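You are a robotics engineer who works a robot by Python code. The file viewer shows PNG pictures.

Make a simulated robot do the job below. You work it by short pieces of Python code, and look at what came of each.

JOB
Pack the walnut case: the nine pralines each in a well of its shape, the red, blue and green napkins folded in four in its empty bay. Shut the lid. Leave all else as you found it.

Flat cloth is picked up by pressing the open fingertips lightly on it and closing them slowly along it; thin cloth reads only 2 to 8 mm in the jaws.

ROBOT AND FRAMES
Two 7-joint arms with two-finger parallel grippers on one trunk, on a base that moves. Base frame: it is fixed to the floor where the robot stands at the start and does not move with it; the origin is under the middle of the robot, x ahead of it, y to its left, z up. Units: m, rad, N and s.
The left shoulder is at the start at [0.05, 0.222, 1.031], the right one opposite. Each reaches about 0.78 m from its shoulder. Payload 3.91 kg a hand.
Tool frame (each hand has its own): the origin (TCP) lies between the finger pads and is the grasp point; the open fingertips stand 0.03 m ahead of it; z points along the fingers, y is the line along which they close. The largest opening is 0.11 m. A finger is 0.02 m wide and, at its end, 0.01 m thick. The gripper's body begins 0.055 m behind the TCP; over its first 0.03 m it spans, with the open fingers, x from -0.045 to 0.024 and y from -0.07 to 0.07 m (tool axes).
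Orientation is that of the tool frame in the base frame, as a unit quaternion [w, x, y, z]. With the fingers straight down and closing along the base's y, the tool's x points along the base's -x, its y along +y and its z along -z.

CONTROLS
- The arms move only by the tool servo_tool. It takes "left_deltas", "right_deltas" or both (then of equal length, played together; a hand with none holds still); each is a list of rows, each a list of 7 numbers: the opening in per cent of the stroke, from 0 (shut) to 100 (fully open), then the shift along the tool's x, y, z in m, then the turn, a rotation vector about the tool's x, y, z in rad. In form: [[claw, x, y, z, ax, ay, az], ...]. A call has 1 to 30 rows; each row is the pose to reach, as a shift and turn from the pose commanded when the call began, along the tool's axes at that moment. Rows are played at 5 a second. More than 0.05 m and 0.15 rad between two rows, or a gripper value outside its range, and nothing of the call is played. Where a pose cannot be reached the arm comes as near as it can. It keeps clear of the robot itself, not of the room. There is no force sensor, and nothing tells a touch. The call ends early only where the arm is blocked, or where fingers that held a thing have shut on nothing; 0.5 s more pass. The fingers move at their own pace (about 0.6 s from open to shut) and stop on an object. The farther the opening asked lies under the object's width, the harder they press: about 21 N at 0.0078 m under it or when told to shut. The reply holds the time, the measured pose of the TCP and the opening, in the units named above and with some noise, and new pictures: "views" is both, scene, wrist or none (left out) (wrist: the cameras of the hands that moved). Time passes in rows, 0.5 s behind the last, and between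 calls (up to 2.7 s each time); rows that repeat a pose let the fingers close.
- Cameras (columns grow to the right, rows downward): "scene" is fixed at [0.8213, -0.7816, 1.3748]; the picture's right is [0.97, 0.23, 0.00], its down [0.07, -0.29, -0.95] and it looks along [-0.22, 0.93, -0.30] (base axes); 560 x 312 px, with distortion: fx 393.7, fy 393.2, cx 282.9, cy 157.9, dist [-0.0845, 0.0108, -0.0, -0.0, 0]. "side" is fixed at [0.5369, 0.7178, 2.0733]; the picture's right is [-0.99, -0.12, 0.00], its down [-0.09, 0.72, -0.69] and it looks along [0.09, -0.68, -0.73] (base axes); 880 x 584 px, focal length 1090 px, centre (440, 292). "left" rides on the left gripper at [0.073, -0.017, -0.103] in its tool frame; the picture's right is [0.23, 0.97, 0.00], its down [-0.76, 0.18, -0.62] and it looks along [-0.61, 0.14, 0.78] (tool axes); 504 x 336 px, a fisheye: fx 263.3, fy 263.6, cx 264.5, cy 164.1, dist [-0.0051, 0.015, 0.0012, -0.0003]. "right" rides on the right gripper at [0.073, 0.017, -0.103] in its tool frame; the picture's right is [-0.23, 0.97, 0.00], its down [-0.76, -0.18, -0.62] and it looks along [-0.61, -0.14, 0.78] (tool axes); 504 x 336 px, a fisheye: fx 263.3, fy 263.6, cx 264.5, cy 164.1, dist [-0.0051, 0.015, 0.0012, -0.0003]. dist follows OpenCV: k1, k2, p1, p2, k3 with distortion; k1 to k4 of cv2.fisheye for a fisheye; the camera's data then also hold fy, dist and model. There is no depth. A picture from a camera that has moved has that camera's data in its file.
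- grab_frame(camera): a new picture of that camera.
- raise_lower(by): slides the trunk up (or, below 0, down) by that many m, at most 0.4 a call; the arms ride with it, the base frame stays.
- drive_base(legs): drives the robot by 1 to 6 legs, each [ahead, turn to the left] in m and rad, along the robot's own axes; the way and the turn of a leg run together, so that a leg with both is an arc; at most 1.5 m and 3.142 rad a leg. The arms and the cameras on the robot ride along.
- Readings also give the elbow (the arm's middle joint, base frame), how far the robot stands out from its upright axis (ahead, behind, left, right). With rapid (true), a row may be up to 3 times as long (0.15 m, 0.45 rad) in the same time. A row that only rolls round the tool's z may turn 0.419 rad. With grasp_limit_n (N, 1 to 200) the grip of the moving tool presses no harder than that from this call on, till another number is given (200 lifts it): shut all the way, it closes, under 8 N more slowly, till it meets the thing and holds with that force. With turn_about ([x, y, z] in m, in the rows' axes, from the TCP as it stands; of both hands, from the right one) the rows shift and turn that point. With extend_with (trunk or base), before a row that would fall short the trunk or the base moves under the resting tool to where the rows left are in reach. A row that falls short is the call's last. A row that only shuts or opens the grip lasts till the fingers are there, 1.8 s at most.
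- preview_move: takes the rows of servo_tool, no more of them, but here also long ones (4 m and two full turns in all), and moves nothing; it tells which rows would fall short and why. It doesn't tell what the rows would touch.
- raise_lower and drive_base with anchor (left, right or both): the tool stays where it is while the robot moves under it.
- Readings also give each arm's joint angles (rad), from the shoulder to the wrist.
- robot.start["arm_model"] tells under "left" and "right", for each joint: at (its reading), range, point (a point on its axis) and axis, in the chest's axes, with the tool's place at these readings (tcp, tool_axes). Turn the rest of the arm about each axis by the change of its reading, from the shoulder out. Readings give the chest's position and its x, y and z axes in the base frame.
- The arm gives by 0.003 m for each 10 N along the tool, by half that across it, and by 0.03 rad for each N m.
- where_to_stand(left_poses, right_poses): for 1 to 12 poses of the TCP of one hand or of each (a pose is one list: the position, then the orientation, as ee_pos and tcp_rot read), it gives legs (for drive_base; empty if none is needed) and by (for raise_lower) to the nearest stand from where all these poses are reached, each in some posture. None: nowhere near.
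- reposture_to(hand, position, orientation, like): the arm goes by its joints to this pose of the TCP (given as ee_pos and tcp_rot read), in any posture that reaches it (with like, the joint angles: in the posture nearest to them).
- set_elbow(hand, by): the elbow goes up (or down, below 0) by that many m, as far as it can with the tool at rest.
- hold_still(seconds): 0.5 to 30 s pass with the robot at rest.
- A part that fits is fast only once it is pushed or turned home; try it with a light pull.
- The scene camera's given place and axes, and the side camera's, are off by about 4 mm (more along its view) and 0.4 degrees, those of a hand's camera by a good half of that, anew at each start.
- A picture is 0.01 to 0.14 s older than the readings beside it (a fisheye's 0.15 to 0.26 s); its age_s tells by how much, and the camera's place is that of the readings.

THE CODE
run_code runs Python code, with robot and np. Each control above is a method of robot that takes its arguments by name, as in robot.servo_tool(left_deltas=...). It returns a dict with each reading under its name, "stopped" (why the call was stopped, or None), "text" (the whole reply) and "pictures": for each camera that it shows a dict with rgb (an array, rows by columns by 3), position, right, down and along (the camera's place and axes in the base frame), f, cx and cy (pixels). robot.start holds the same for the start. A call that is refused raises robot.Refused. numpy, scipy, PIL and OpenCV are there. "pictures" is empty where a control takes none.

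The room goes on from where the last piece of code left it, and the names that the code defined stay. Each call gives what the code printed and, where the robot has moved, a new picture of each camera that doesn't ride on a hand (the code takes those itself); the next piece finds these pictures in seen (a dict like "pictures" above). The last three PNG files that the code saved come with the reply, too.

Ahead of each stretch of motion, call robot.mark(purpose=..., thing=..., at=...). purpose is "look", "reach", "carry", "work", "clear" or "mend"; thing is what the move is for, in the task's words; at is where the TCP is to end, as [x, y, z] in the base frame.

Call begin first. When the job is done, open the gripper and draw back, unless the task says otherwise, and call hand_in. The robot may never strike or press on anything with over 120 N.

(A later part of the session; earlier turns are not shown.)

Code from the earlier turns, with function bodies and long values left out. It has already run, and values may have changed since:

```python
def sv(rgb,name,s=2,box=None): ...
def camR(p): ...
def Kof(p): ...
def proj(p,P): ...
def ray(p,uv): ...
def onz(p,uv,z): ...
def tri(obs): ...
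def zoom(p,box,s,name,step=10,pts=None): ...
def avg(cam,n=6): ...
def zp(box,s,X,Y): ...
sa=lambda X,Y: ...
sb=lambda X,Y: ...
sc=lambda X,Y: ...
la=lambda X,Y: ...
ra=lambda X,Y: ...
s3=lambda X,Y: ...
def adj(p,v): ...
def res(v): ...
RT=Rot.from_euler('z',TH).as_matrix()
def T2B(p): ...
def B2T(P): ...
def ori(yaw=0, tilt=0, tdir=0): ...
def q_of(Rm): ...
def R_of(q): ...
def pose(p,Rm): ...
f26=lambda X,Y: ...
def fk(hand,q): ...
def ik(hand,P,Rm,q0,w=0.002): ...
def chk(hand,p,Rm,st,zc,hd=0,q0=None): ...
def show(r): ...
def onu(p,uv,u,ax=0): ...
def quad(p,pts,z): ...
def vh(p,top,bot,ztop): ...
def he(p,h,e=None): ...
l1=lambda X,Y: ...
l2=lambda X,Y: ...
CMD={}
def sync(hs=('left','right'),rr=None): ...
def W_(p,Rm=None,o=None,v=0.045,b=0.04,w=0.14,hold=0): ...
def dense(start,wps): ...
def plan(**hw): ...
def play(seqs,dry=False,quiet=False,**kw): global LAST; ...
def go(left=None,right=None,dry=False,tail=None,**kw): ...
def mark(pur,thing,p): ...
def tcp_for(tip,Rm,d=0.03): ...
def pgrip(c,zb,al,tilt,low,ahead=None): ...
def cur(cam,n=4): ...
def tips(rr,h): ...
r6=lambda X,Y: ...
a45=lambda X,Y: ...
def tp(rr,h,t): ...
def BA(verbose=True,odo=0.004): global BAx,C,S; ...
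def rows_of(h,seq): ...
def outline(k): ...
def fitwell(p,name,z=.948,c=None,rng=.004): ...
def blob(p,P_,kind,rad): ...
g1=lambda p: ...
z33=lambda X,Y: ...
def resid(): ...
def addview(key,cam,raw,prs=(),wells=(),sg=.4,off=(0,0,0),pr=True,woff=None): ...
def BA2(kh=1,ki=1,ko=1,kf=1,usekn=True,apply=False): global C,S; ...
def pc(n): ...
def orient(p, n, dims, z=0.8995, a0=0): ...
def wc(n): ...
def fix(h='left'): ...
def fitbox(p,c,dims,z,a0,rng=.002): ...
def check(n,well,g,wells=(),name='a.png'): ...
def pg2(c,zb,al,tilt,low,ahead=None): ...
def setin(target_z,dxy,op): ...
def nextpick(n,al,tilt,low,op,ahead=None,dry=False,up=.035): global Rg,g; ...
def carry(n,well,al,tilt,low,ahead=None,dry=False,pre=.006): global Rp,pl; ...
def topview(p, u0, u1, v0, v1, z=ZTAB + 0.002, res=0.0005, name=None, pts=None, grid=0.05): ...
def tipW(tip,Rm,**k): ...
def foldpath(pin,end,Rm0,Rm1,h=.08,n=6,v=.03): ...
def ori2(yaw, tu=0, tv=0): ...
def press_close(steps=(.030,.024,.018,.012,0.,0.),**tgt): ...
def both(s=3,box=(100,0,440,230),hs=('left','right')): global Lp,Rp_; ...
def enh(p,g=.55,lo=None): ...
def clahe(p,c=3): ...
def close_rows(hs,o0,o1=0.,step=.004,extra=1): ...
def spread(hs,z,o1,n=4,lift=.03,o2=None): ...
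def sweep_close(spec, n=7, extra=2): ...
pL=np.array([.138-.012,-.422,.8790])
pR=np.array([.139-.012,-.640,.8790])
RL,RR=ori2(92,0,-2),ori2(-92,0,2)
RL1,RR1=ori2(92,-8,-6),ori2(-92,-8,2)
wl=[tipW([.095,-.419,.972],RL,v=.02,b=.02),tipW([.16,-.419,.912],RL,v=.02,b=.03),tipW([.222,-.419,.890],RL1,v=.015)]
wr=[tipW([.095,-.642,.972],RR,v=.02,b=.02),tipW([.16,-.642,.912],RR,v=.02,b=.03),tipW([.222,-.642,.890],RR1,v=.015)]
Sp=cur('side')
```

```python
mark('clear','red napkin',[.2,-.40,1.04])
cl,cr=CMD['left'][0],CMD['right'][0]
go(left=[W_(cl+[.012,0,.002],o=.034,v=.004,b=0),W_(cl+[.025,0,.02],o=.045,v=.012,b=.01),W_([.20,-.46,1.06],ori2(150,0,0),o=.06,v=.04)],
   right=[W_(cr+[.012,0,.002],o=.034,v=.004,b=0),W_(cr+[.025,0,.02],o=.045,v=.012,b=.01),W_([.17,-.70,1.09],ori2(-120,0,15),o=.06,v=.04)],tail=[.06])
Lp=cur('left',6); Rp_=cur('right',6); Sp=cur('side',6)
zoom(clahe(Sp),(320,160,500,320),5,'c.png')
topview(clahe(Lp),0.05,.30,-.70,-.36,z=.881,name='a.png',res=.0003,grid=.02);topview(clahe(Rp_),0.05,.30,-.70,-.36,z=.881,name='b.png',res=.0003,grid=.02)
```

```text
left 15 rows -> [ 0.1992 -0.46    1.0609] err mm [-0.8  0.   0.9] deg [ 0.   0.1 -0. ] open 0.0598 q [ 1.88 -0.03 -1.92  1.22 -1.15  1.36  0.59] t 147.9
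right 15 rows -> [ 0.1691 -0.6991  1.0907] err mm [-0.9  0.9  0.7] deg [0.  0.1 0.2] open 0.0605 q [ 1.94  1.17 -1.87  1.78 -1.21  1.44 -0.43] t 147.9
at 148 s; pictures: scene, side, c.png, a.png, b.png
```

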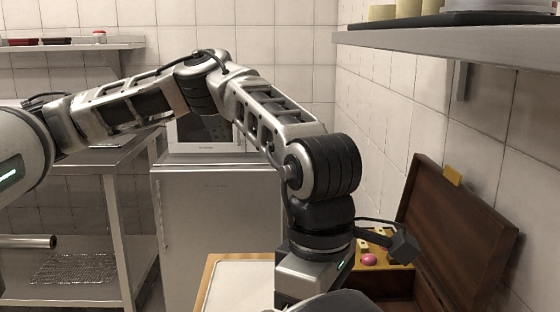

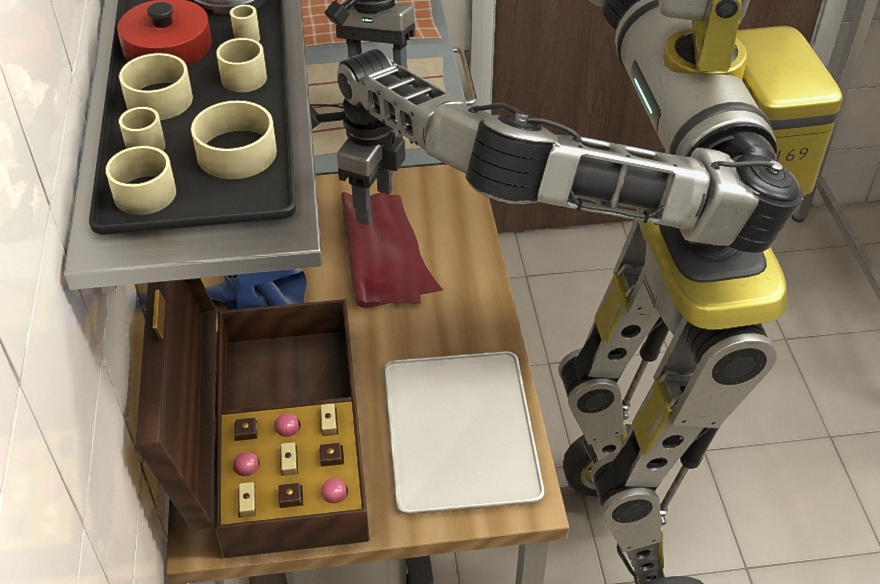

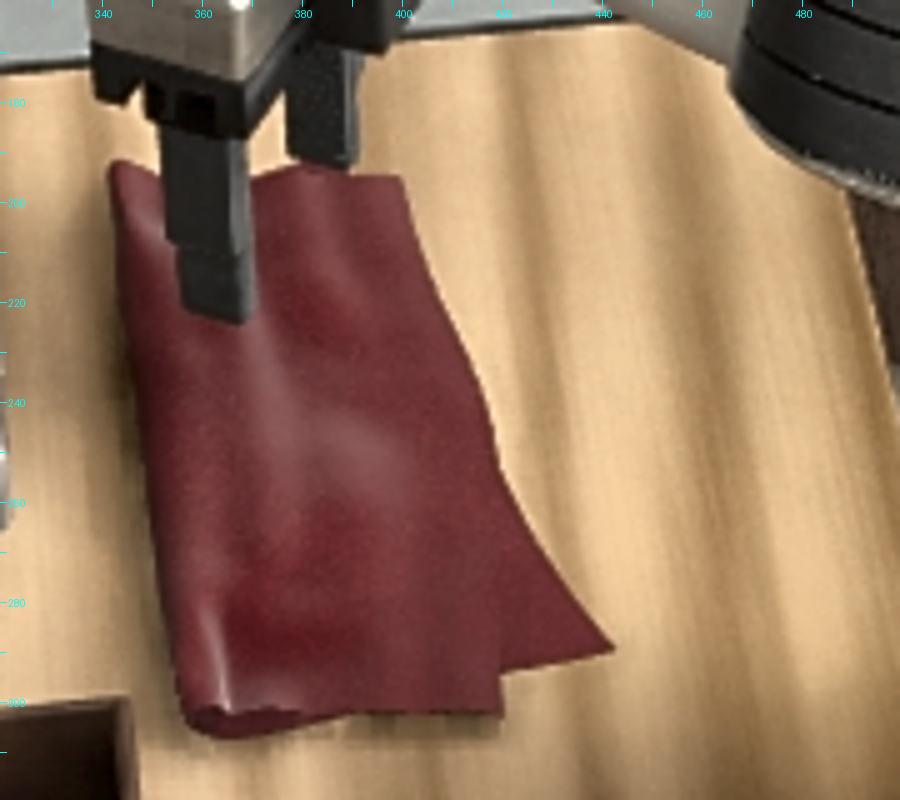

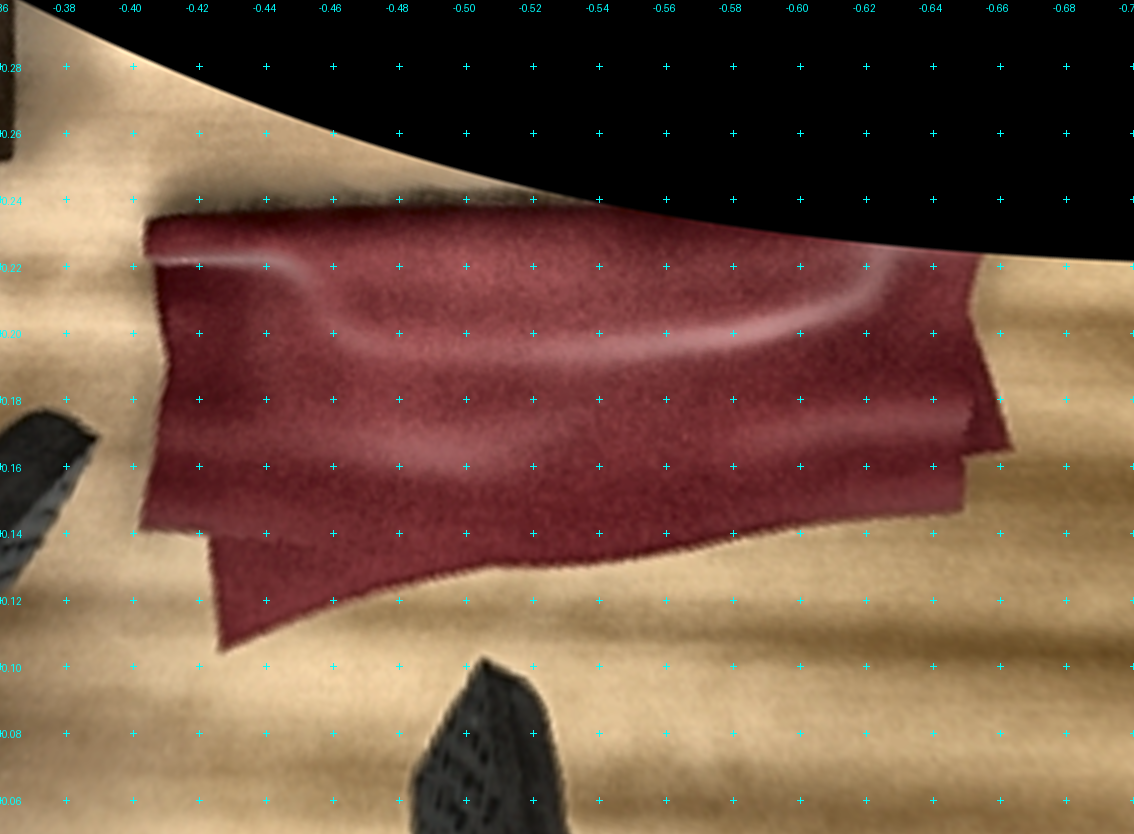

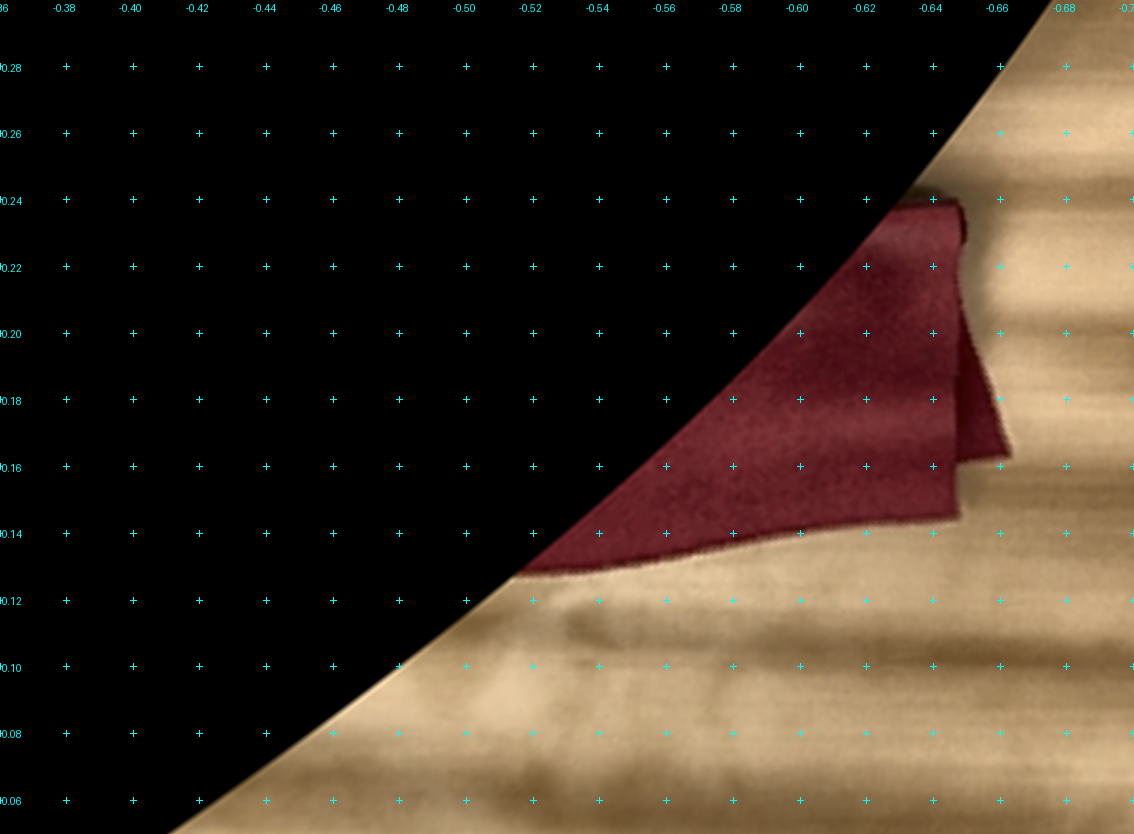

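```python
RL,RR=ori2(92,0,0),ori2(-180,0,0)
pL=np.array([.141+.022,-.409,.8795]); pR=np.array([.150,-.649+.023,.8795])
wl=[tipW(pL+[0,0,.03],RL,o=.034,v=.035,b=.015),tipW(pL,RL,v=.01)]; wr=[tipW(pR+[0,0,.03],RR,o=.034,v=.035,b=.015),tipW(pR,RR,v=.01)]
go(left=wl,right=wr,dry=True)
mark('mend','red napkin',tcp_for(pL,RL))
go(left=wl,right=wr)
def shut(hs,steps=(.02,.0)): return play({h:[CMD[h][:2]+(o,) for o in steps] for h in hs})
shut(('left','right'),(.022,.012,0.))
both(2.2,(0,0,504,240))
Sp=cur('side'); zoom(clahe(Sp),(320,170,500,330),5,'c.png')
```

```text
13 rows; every row is in reach
left 13 rows -> [ 0.1623 -0.4093  0.9118] err mm [-0.7 -0.3  2.3] deg [-0.  -0.2  0.1] open 0.0327 q [ 1.62  0.12 -2.04  1.48 -1.48  1.11 -0.25] t 151.2
right 13 rows -> [ 0.1497 -0.6246  0.9117] err mm [-0.3  1.4  2.2] deg [ 0.2 -0.   0.2] open 0.0324 q [ 1.66  0.83 -2.11  1.86 -1.65  1.1   1.06] t 151.2
left 3 rows -> [ 0.1622 -0.4093  0.9117] err mm [-0.8 -0.3  2.2] deg [-0.4  0.1  0.1] open 0.0021 q [ 1.61  0.13 -2.04  1.48 -1.47  1.11 -0.26] t 157.2
right 3 rows -> [ 0.1496 -0.6239  0.9117] err mm [-0.4  2.1  2.2] deg [ 0.5 -0.3  0.2] open 0.0025 q [ 1.66  0.83 -2.11  1.87 -1.65  1.09  1.07] t 157.2
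at 157 s; pictures: scene, side, a.png, b.png, c.png
```

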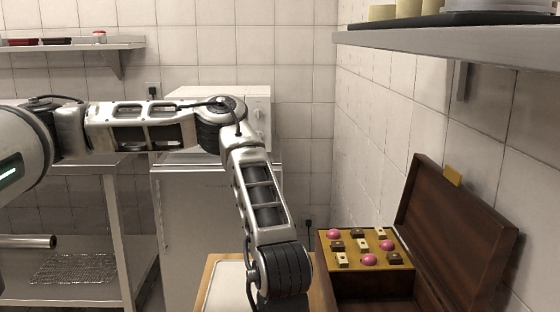

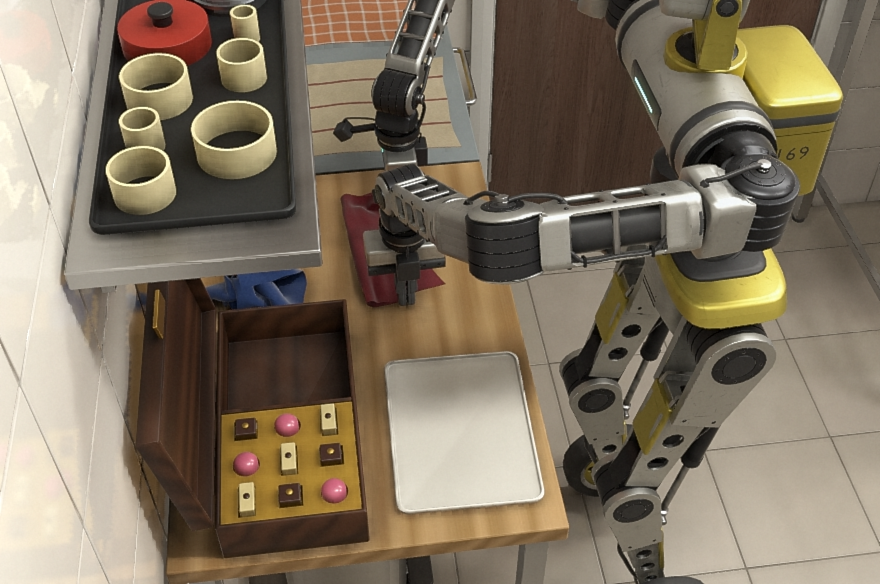

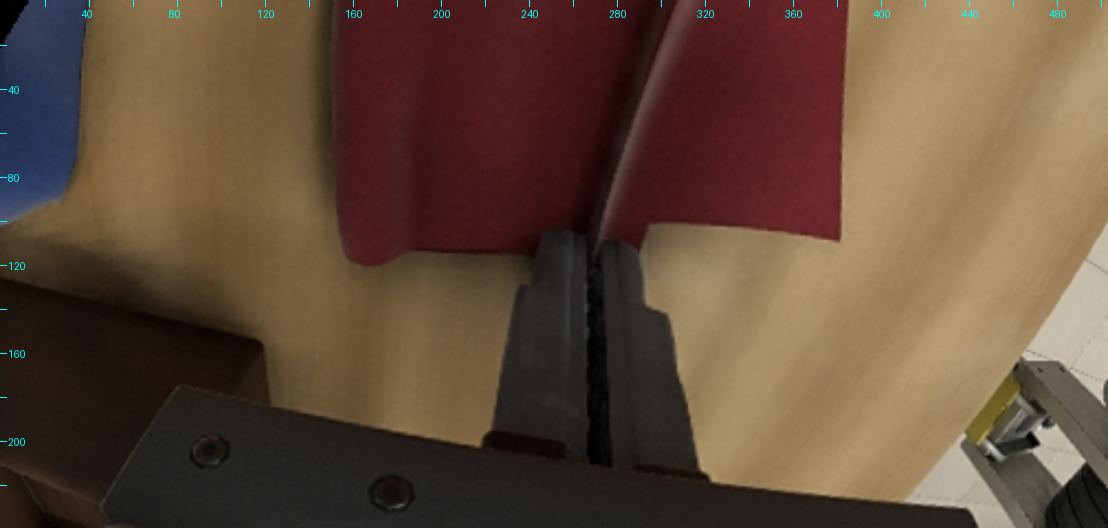

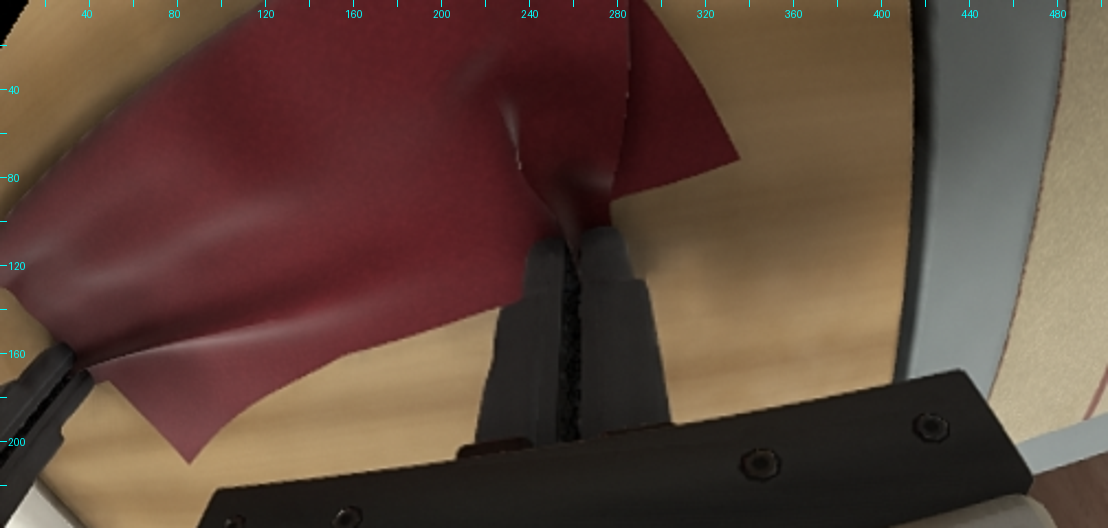

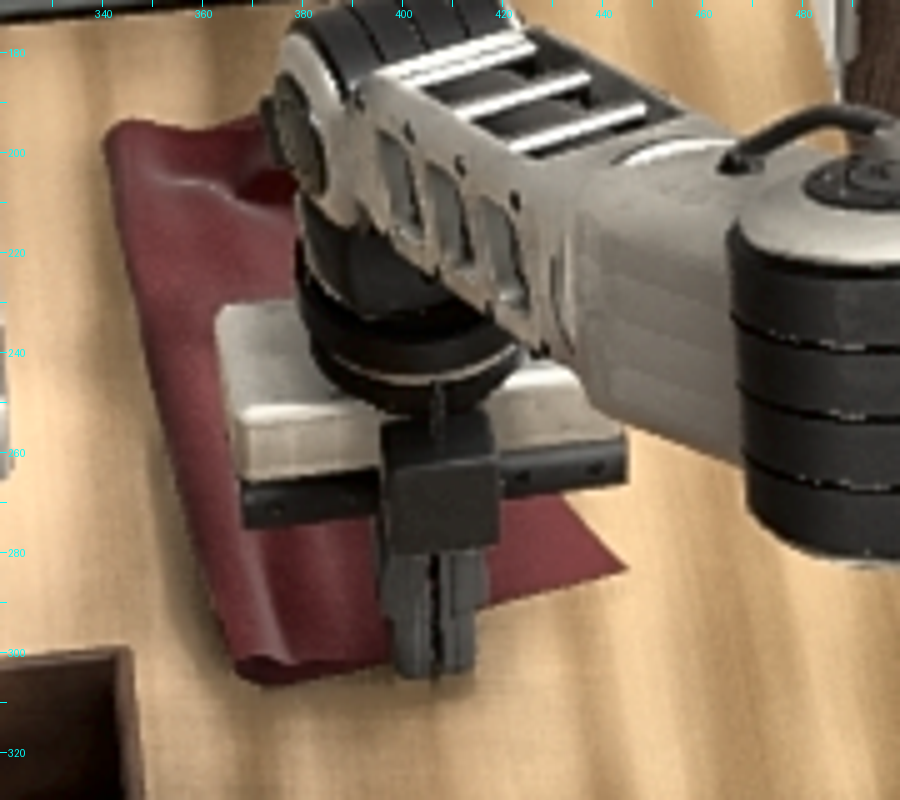

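```python
wl=[tipW([.17,-.412,.92],RL,v=.015,b=.02),tipW([.16,-.414,1.02],RL,v=.03),tipW([.10,-.414,1.125],RL,v=.03)]
wr=[tipW([.16,-.623,.92],RR,v=.015,b=.02),tipW([.155,-.622,1.02],RR,v=.03),tipW([.10,-.622,1.125],RR,v=.03)]
go(left=wl,right=wr,dry=True)
go(left=wl,right=wr,tail=[0.,0.])
both(2.2,(0,0,504,240))
Sp=cur('side'); zoom(clahe(Sp),(340,90,540,330),4,'c.png')
```

```text
12 rows; every row is in reach
left 14 rows -> [ 0.0996 -0.4135  1.1564] err mm [-0.4  0.5  1.4] deg [-0.1  0.2  0.1] open 0.0021 q [ 2.09  0.24 -1.73  1.72 -1.07  1.48 -0.16] t 160.1
right 14 rows -> [ 0.0993 -0.6216  1.1562] err mm [-0.7  0.4  1.2] deg [ 0.2 -0.   0.1] open 0.0023 q [ 2.19  0.97 -1.85  2.06 -1.16  1.62  1.09] t 160.1
at 162 s; pictures: scene, side, a.png, b.png, c.png
```

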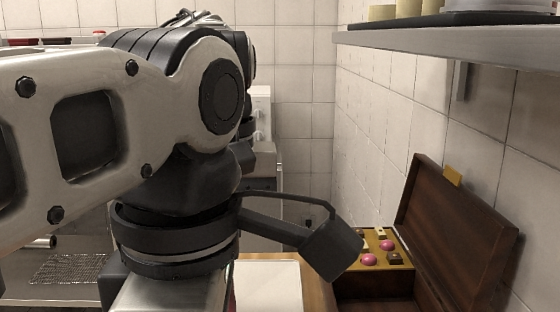

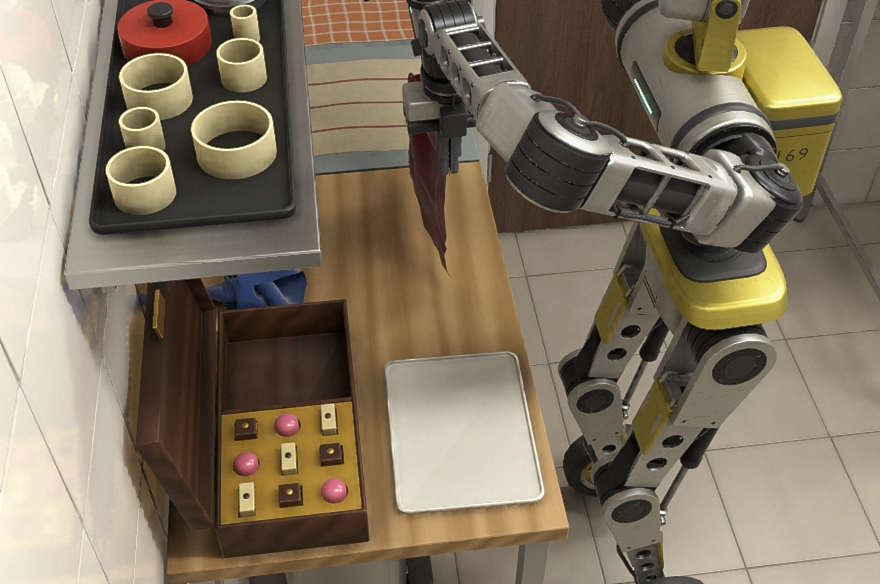

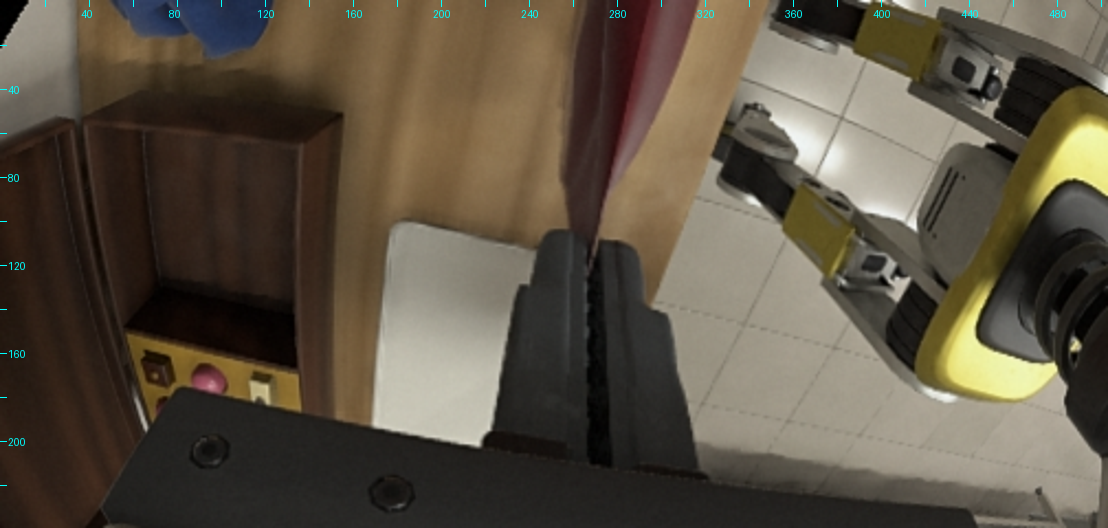

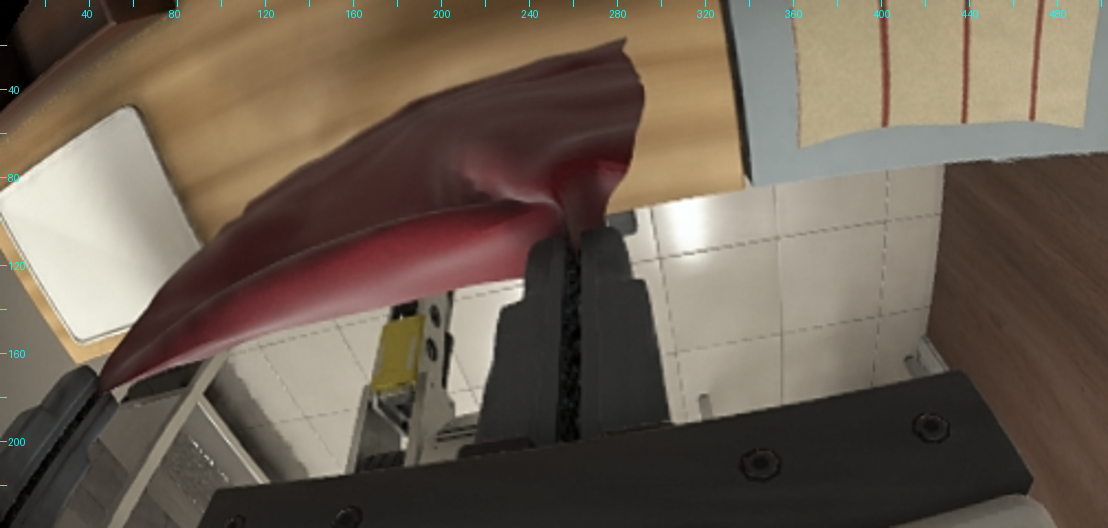

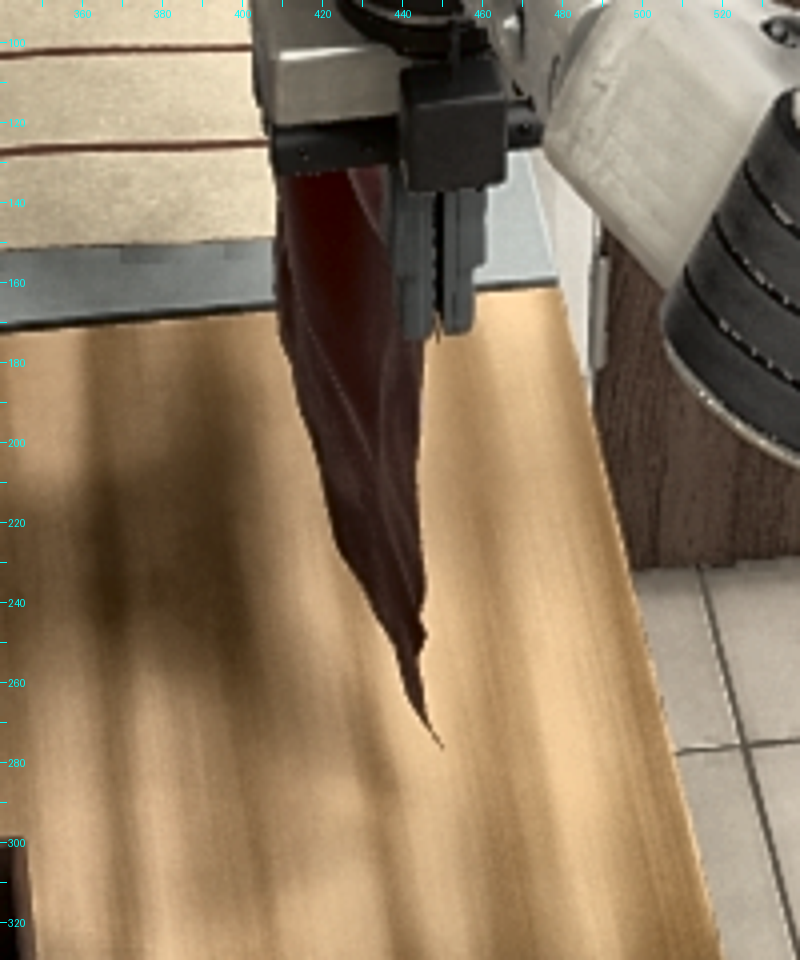

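```python
Lp=cur('left',6); Rp_=cur('right',6); Sp=cur('side',6)
zoom(enh(Rp_),(30,0,330,200),4,'a.png'); zoom(enh(Sp),(390,110,480,290),6,'c.png')
def trit(*obs):
    X,e=tri(list(obs)); return B2T(X).round(4),np.round(np.abs(e).max(),1)
print(trit((Sp,(449.5,276)),(Rp_,(111,96))),trit((Sp,(424,226)),(Rp_,(284,18))))
print(onu(Sp,[(449.5,276)],-.41,1),onu(Sp,[(449.5,276)],-.43,1), onu(Rp_,[(284,18),(111,96)],.11))
```

```text
(array([ 0.0973, -0.3917,  0.9435]), np.float64(1.1)) (array([ 0.107 , -0.6552,  0.7978]), np.float64(0.8))
[[ 0.09619831 -0.41        0.9241582 ]] [[ 0.09331004 -0.43        0.90338769]] [[ 0.11       -0.65470924  0.80928755]
 [ 0.11       -0.43837898  1.00360981]]
at 162 s; pictures: a.png, c.png
```

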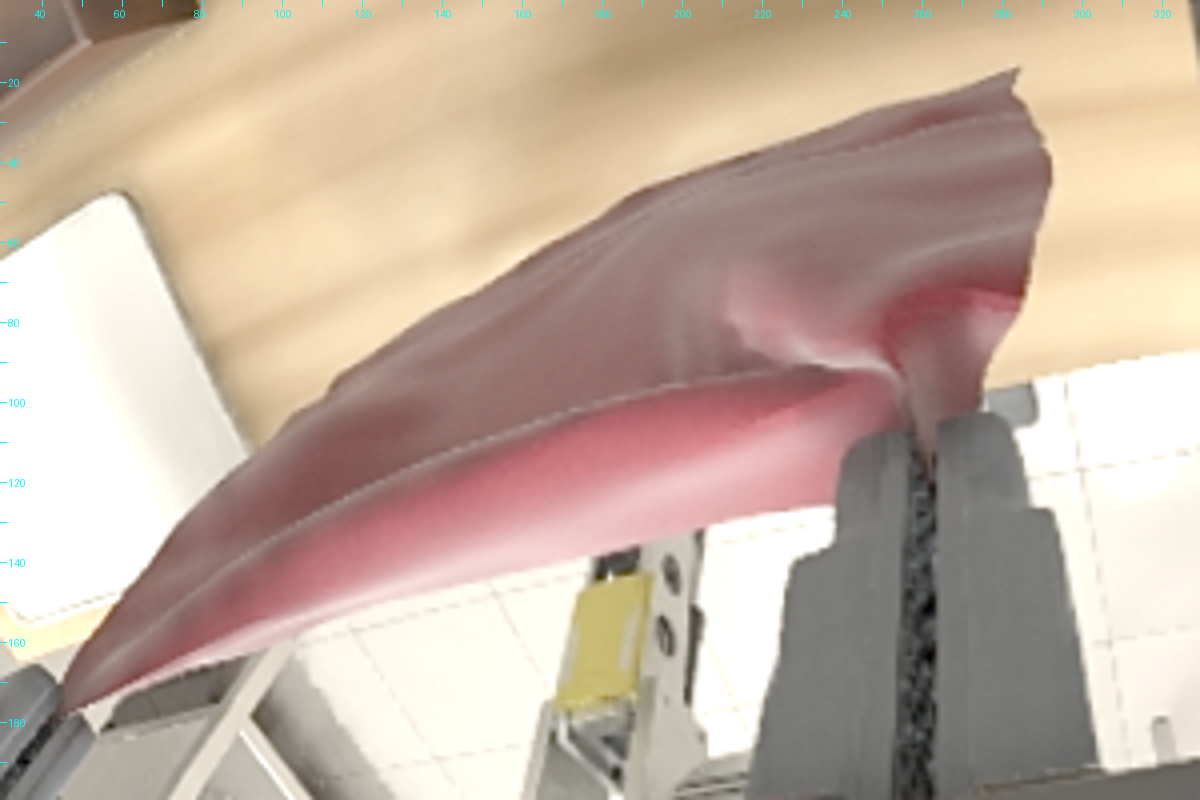

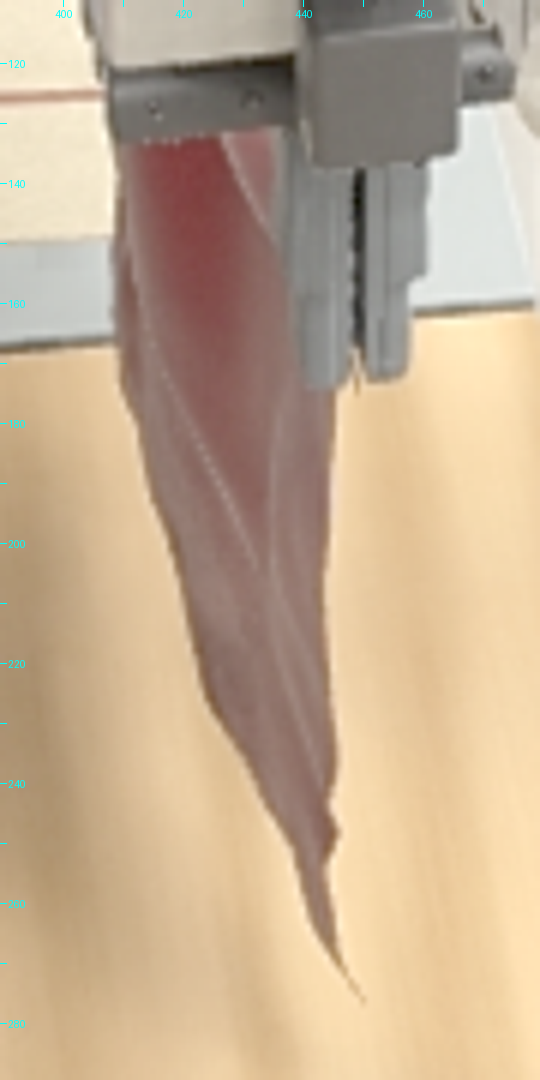

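```python
mark('work','red napkin',[.12,-.41,.92])
wl=[tipW([.095,-.414,1.085],RL,v=.02,b=.02),tipW([.19,-.414,1.005],RL,v=.025,b=.03),tipW([.24,-.414,.975],RL,v=.02)]
wr=[tipW([.09,-.622,1.10],RR,v=.02,b=.02),tipW([.185,-.622,1.02],RR,v=.025,b=.03),tipW([.235,-.622,.995],RR,v=.02)]
go(left=wl,right=wr,tail=[0.])
Lp=cur('left',6); Rp_=cur('right',6); Sp=cur('side',6)
zoom(clahe(Sp),(320,160,500,320),5,'c.png')
topview(clahe(Lp),0.03,.30,-.70,-.36,z=.880,name='a.png',res=.0004,grid=.02);topview(clahe(Rp_),0.03,.30,-.70,-.36,z=.880,name='b.png',res=.0004,grid=.02)
```

```text
left 12 rows -> [ 0.2389 -0.4141  1.0057] err mm [-1.1 -0.1  0.7] deg [-0.2  0.3  0.1] open 0.0021 q [ 1.71  0.05 -1.91  1.13 -1.29  1.34 -0.55] t 164.5
right 12 rows -> [ 0.2341 -0.6212  1.0256] err mm [-0.9  0.8  0.6] deg [0.2 0.1 0.1] open 0.0023 q [ 1.82  0.72 -1.95  1.55 -1.37  1.36  0.81] t 164.5
at 165 s; pictures: scene, side, c.png, a.png, b.png
```

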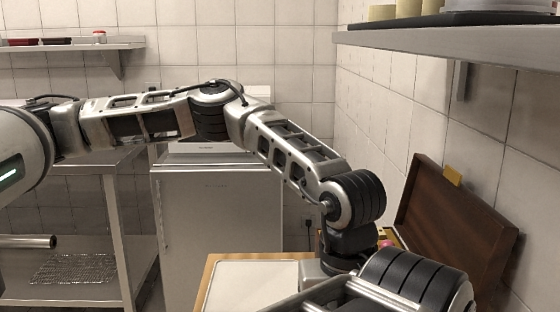

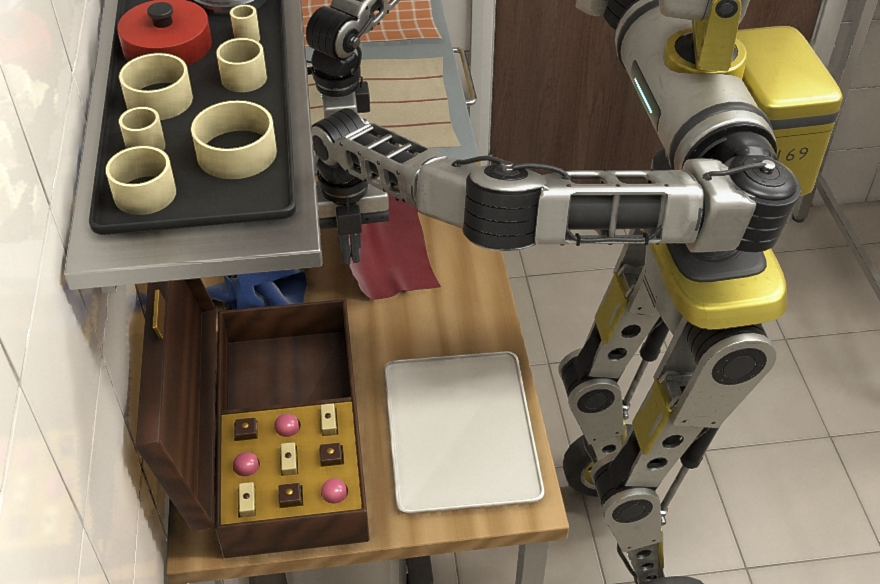

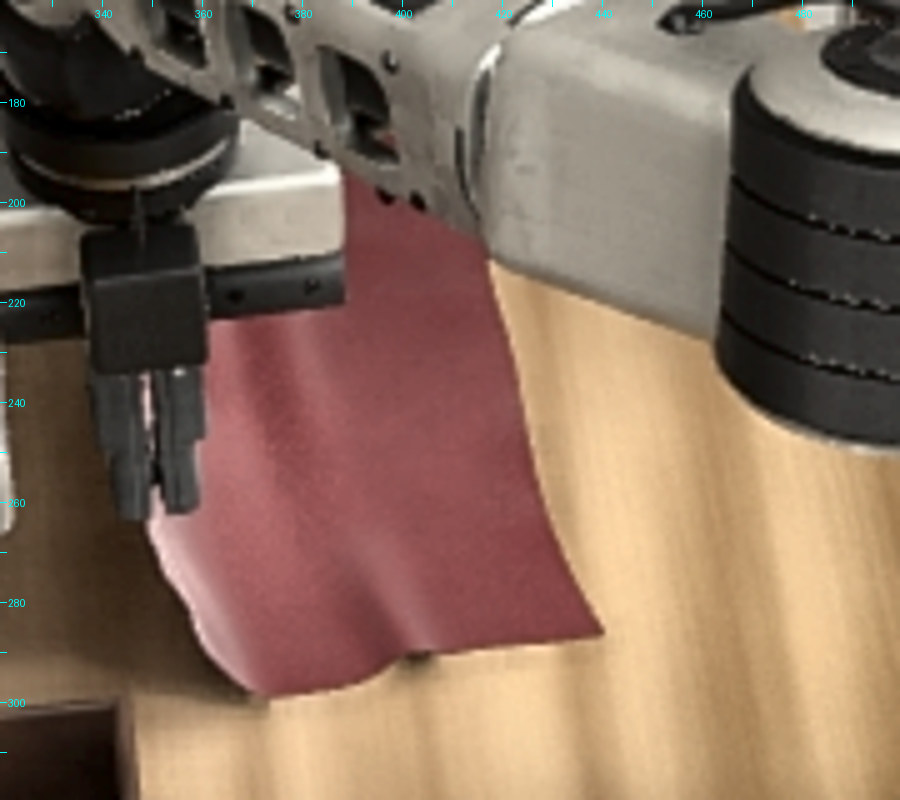

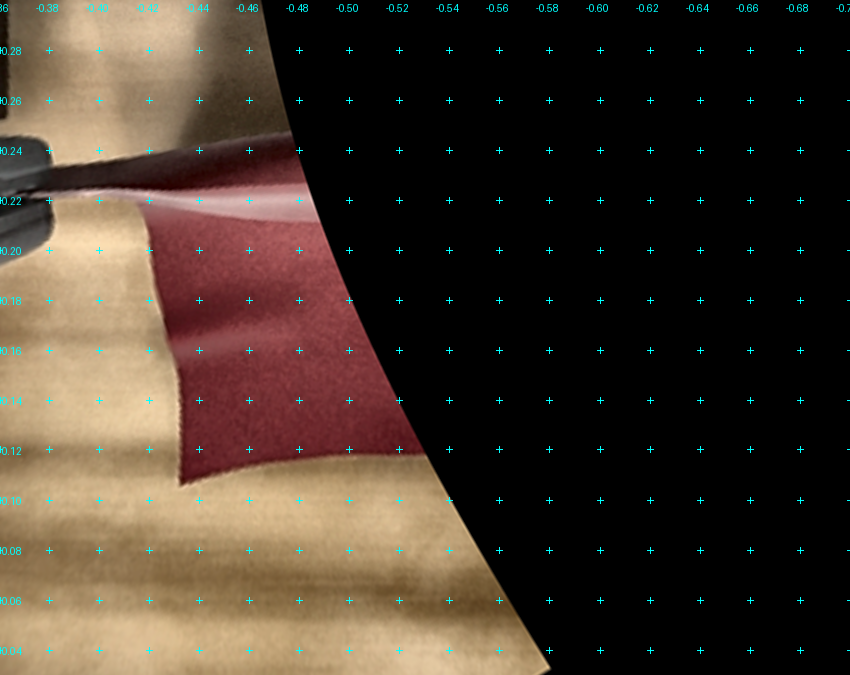

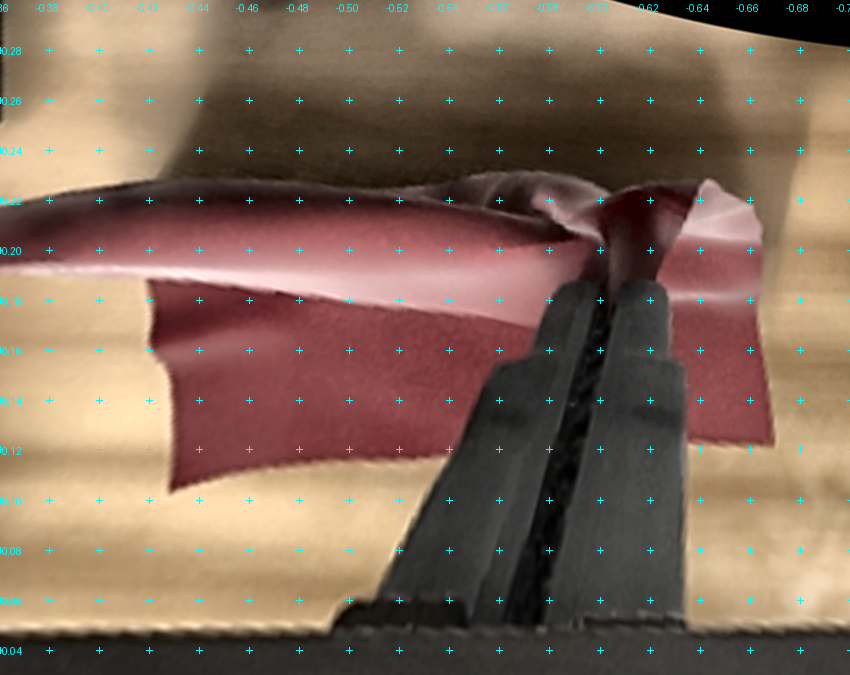

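```python
wl=[tipW([.19,-.424,.95],RL,v=.02,b=.03),tipW([.138,-.431,.905],RL,v=.015,b=.01),tipW([.133,-.431,.887],RL,v=.008)]
wr=[tipW([.185,-.634,.96],RR,v=.02,b=.03),tipW([.132,-.643,.905],RR,v=.015,b=.01),tipW([.127,-.643,.887],RR,v=.008)]
go(left=wl,right=wr,tail=[0.])
Lp=cur('left',6); Rp_=cur('right',6); Sp=cur('side',6)
zoom(clahe(Sp),(320,160,500,320),5,'c.png')
topview(clahe(Lp),0.03,.30,-.70,-.36,z=.882,name='a.png',res=.0004,grid=.02);topview(clahe(Rp_),0.03,.30,-.70,-.36,z=.882,name='b.png',res=.0004,grid=.02)
```

```text
left 13 rows -> [ 0.1327 -0.4314  0.9182] err mm [-0.3 -0.4  1.2] deg [-0.1  0.2  0.1] open 0.0021 q [ 1.65  0.08 -2.05  1.56 -1.47  1.1  -0.13] t 167.5
right 13 rows -> [ 0.1265 -0.6425  0.9174] err mm [-0.5  0.5  0.4] deg [0.2 0.1 0.1] open 0.0023 q [ 1.69  0.93 -2.12  1.97 -1.68  1.12  1.08] t 167.5
at 168 s; pictures: scene, side, c.png, a.png, b.png
```

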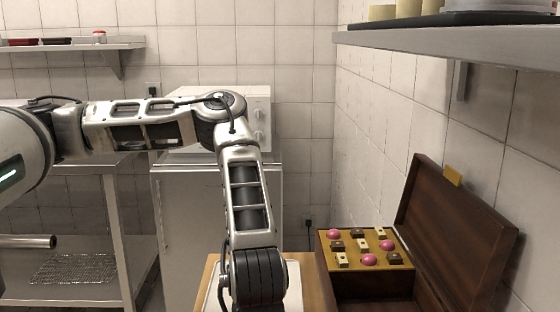

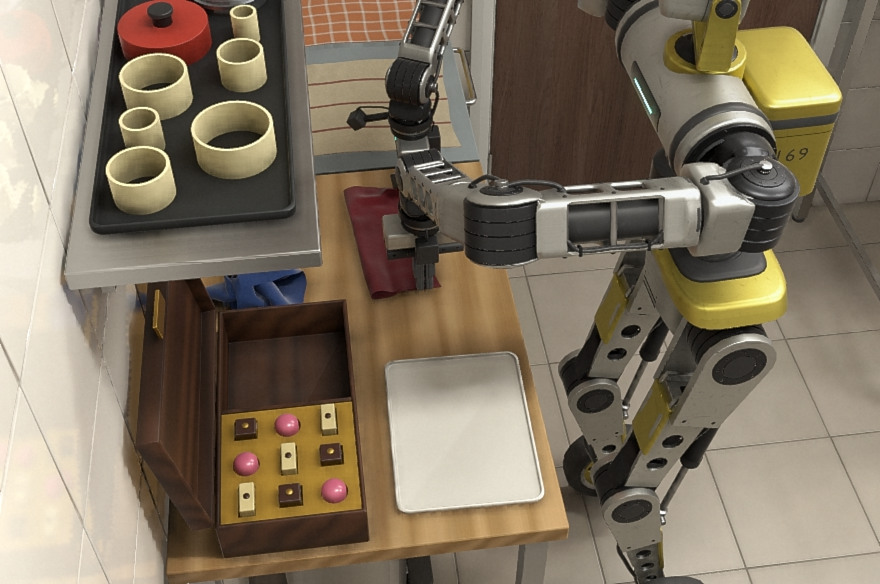

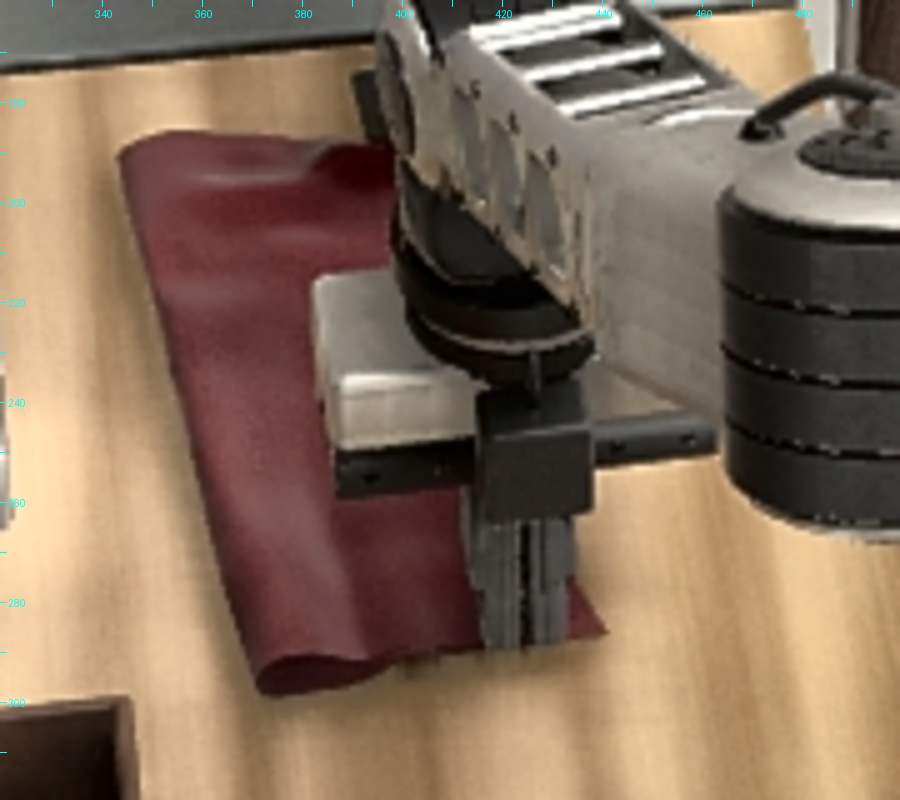

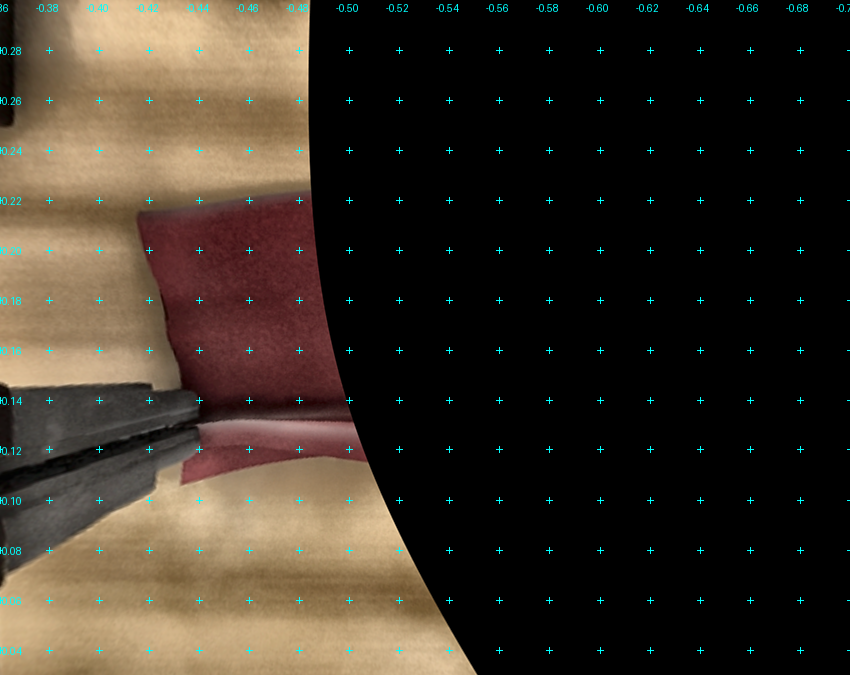

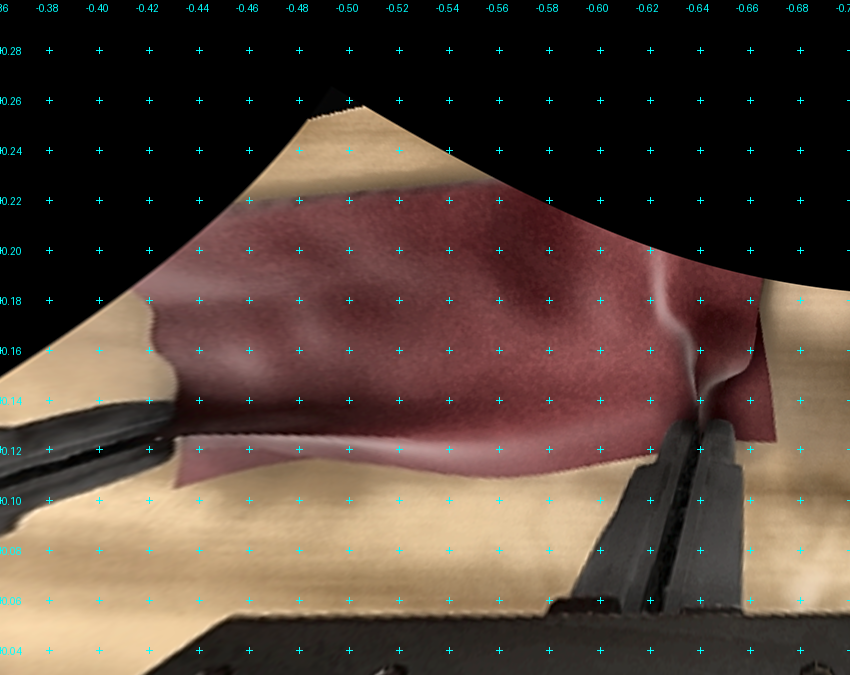

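```python
def press_open(spec,z,o1=.034,n=4,lift=.025):
    sq={}
    for h,d in spec.items():
        p0,Rm,_=CMD[h]; tipz=(p0+RT.T@Rm[:,2]*.03)[2]; p1=p0+[0,0,z-tipz]; d=np.array(d,float)
        sq[h]=[(p1,Rm,0.)]+[(p1+d*k,Rm,o1*k) for k in np.linspace(0,1,n+1)[1:]]+[(p1+d,Rm,o1)]*2
        if lift: sq[h]+=[(p1+d+[0,0,lift*k],Rm,o1) for k in (.35,1)]
    return play(sq)
mark('clear','red napkin',[.17,-.50,1.03])
press_open({'left':(-.005,0,0),'right':(0,-.005,0)},.8815)
go(left=[W_([.15,-.50,1.03],ori2(170,0,0),o=.07,v=.04)],right=[W_([.14,-.70,1.00],o=.05,v=.04),W_([.13,-.76,1.05],ori2(-180,0,20),v=.04)],tail=[{'left':.07,'right':.05}])
Lp=cur('left',6); Rp_=cur('right',6); Sp=cur('side',6)
zoom(clahe(Sp),(320,160,500,320),5,'c.png')
topview(clahe(Lp),0.03,.30,-.70,-.36,z=.882,name='a.png',res=.0004,grid=.02);topview(clahe(Rp_),0.03,.30,-.70,-.36,z=.882,name='b.png',res=.0004,grid=.02)
```

```text
left 9 rows -> [ 0.1281 -0.4309  0.9373] err mm [0.1 0.1 0.8] deg [-0.1  0.2  0.1] open 0.0335 q [ 1.69  0.1  -2.02  1.61 -1.45  1.13 -0.12] t 169.8
right 9 rows -> [ 0.1265 -0.6475  0.937 ] err mm [-0.5  0.5  0.5] deg [ 0.3 -0.   0.1] open 0.0345 q [ 1.76  0.96 -2.13  2.   -1.64  1.15  1.05] t 169.8
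left 12 rows -> [ 0.1492 -0.4999  1.0313] err mm [-0.8  0.1  1.3] deg [-0.1  0.1  0.1] open 0.0685 q [ 1.87 -0.11 -1.94  1.34 -1.18  1.27  1.13] t 172.5
right 12 rows -> [ 0.1297 -0.76    1.0509] err mm [-0.3  0.   0.9] deg [0.1 0.  0.2] open 0.0497 q [ 1.95  1.42 -1.96  1.83 -1.2   1.4   0.4 ] t 172.5
at 173 s; pictures: scene, side, c.png, a.png, b.png
```

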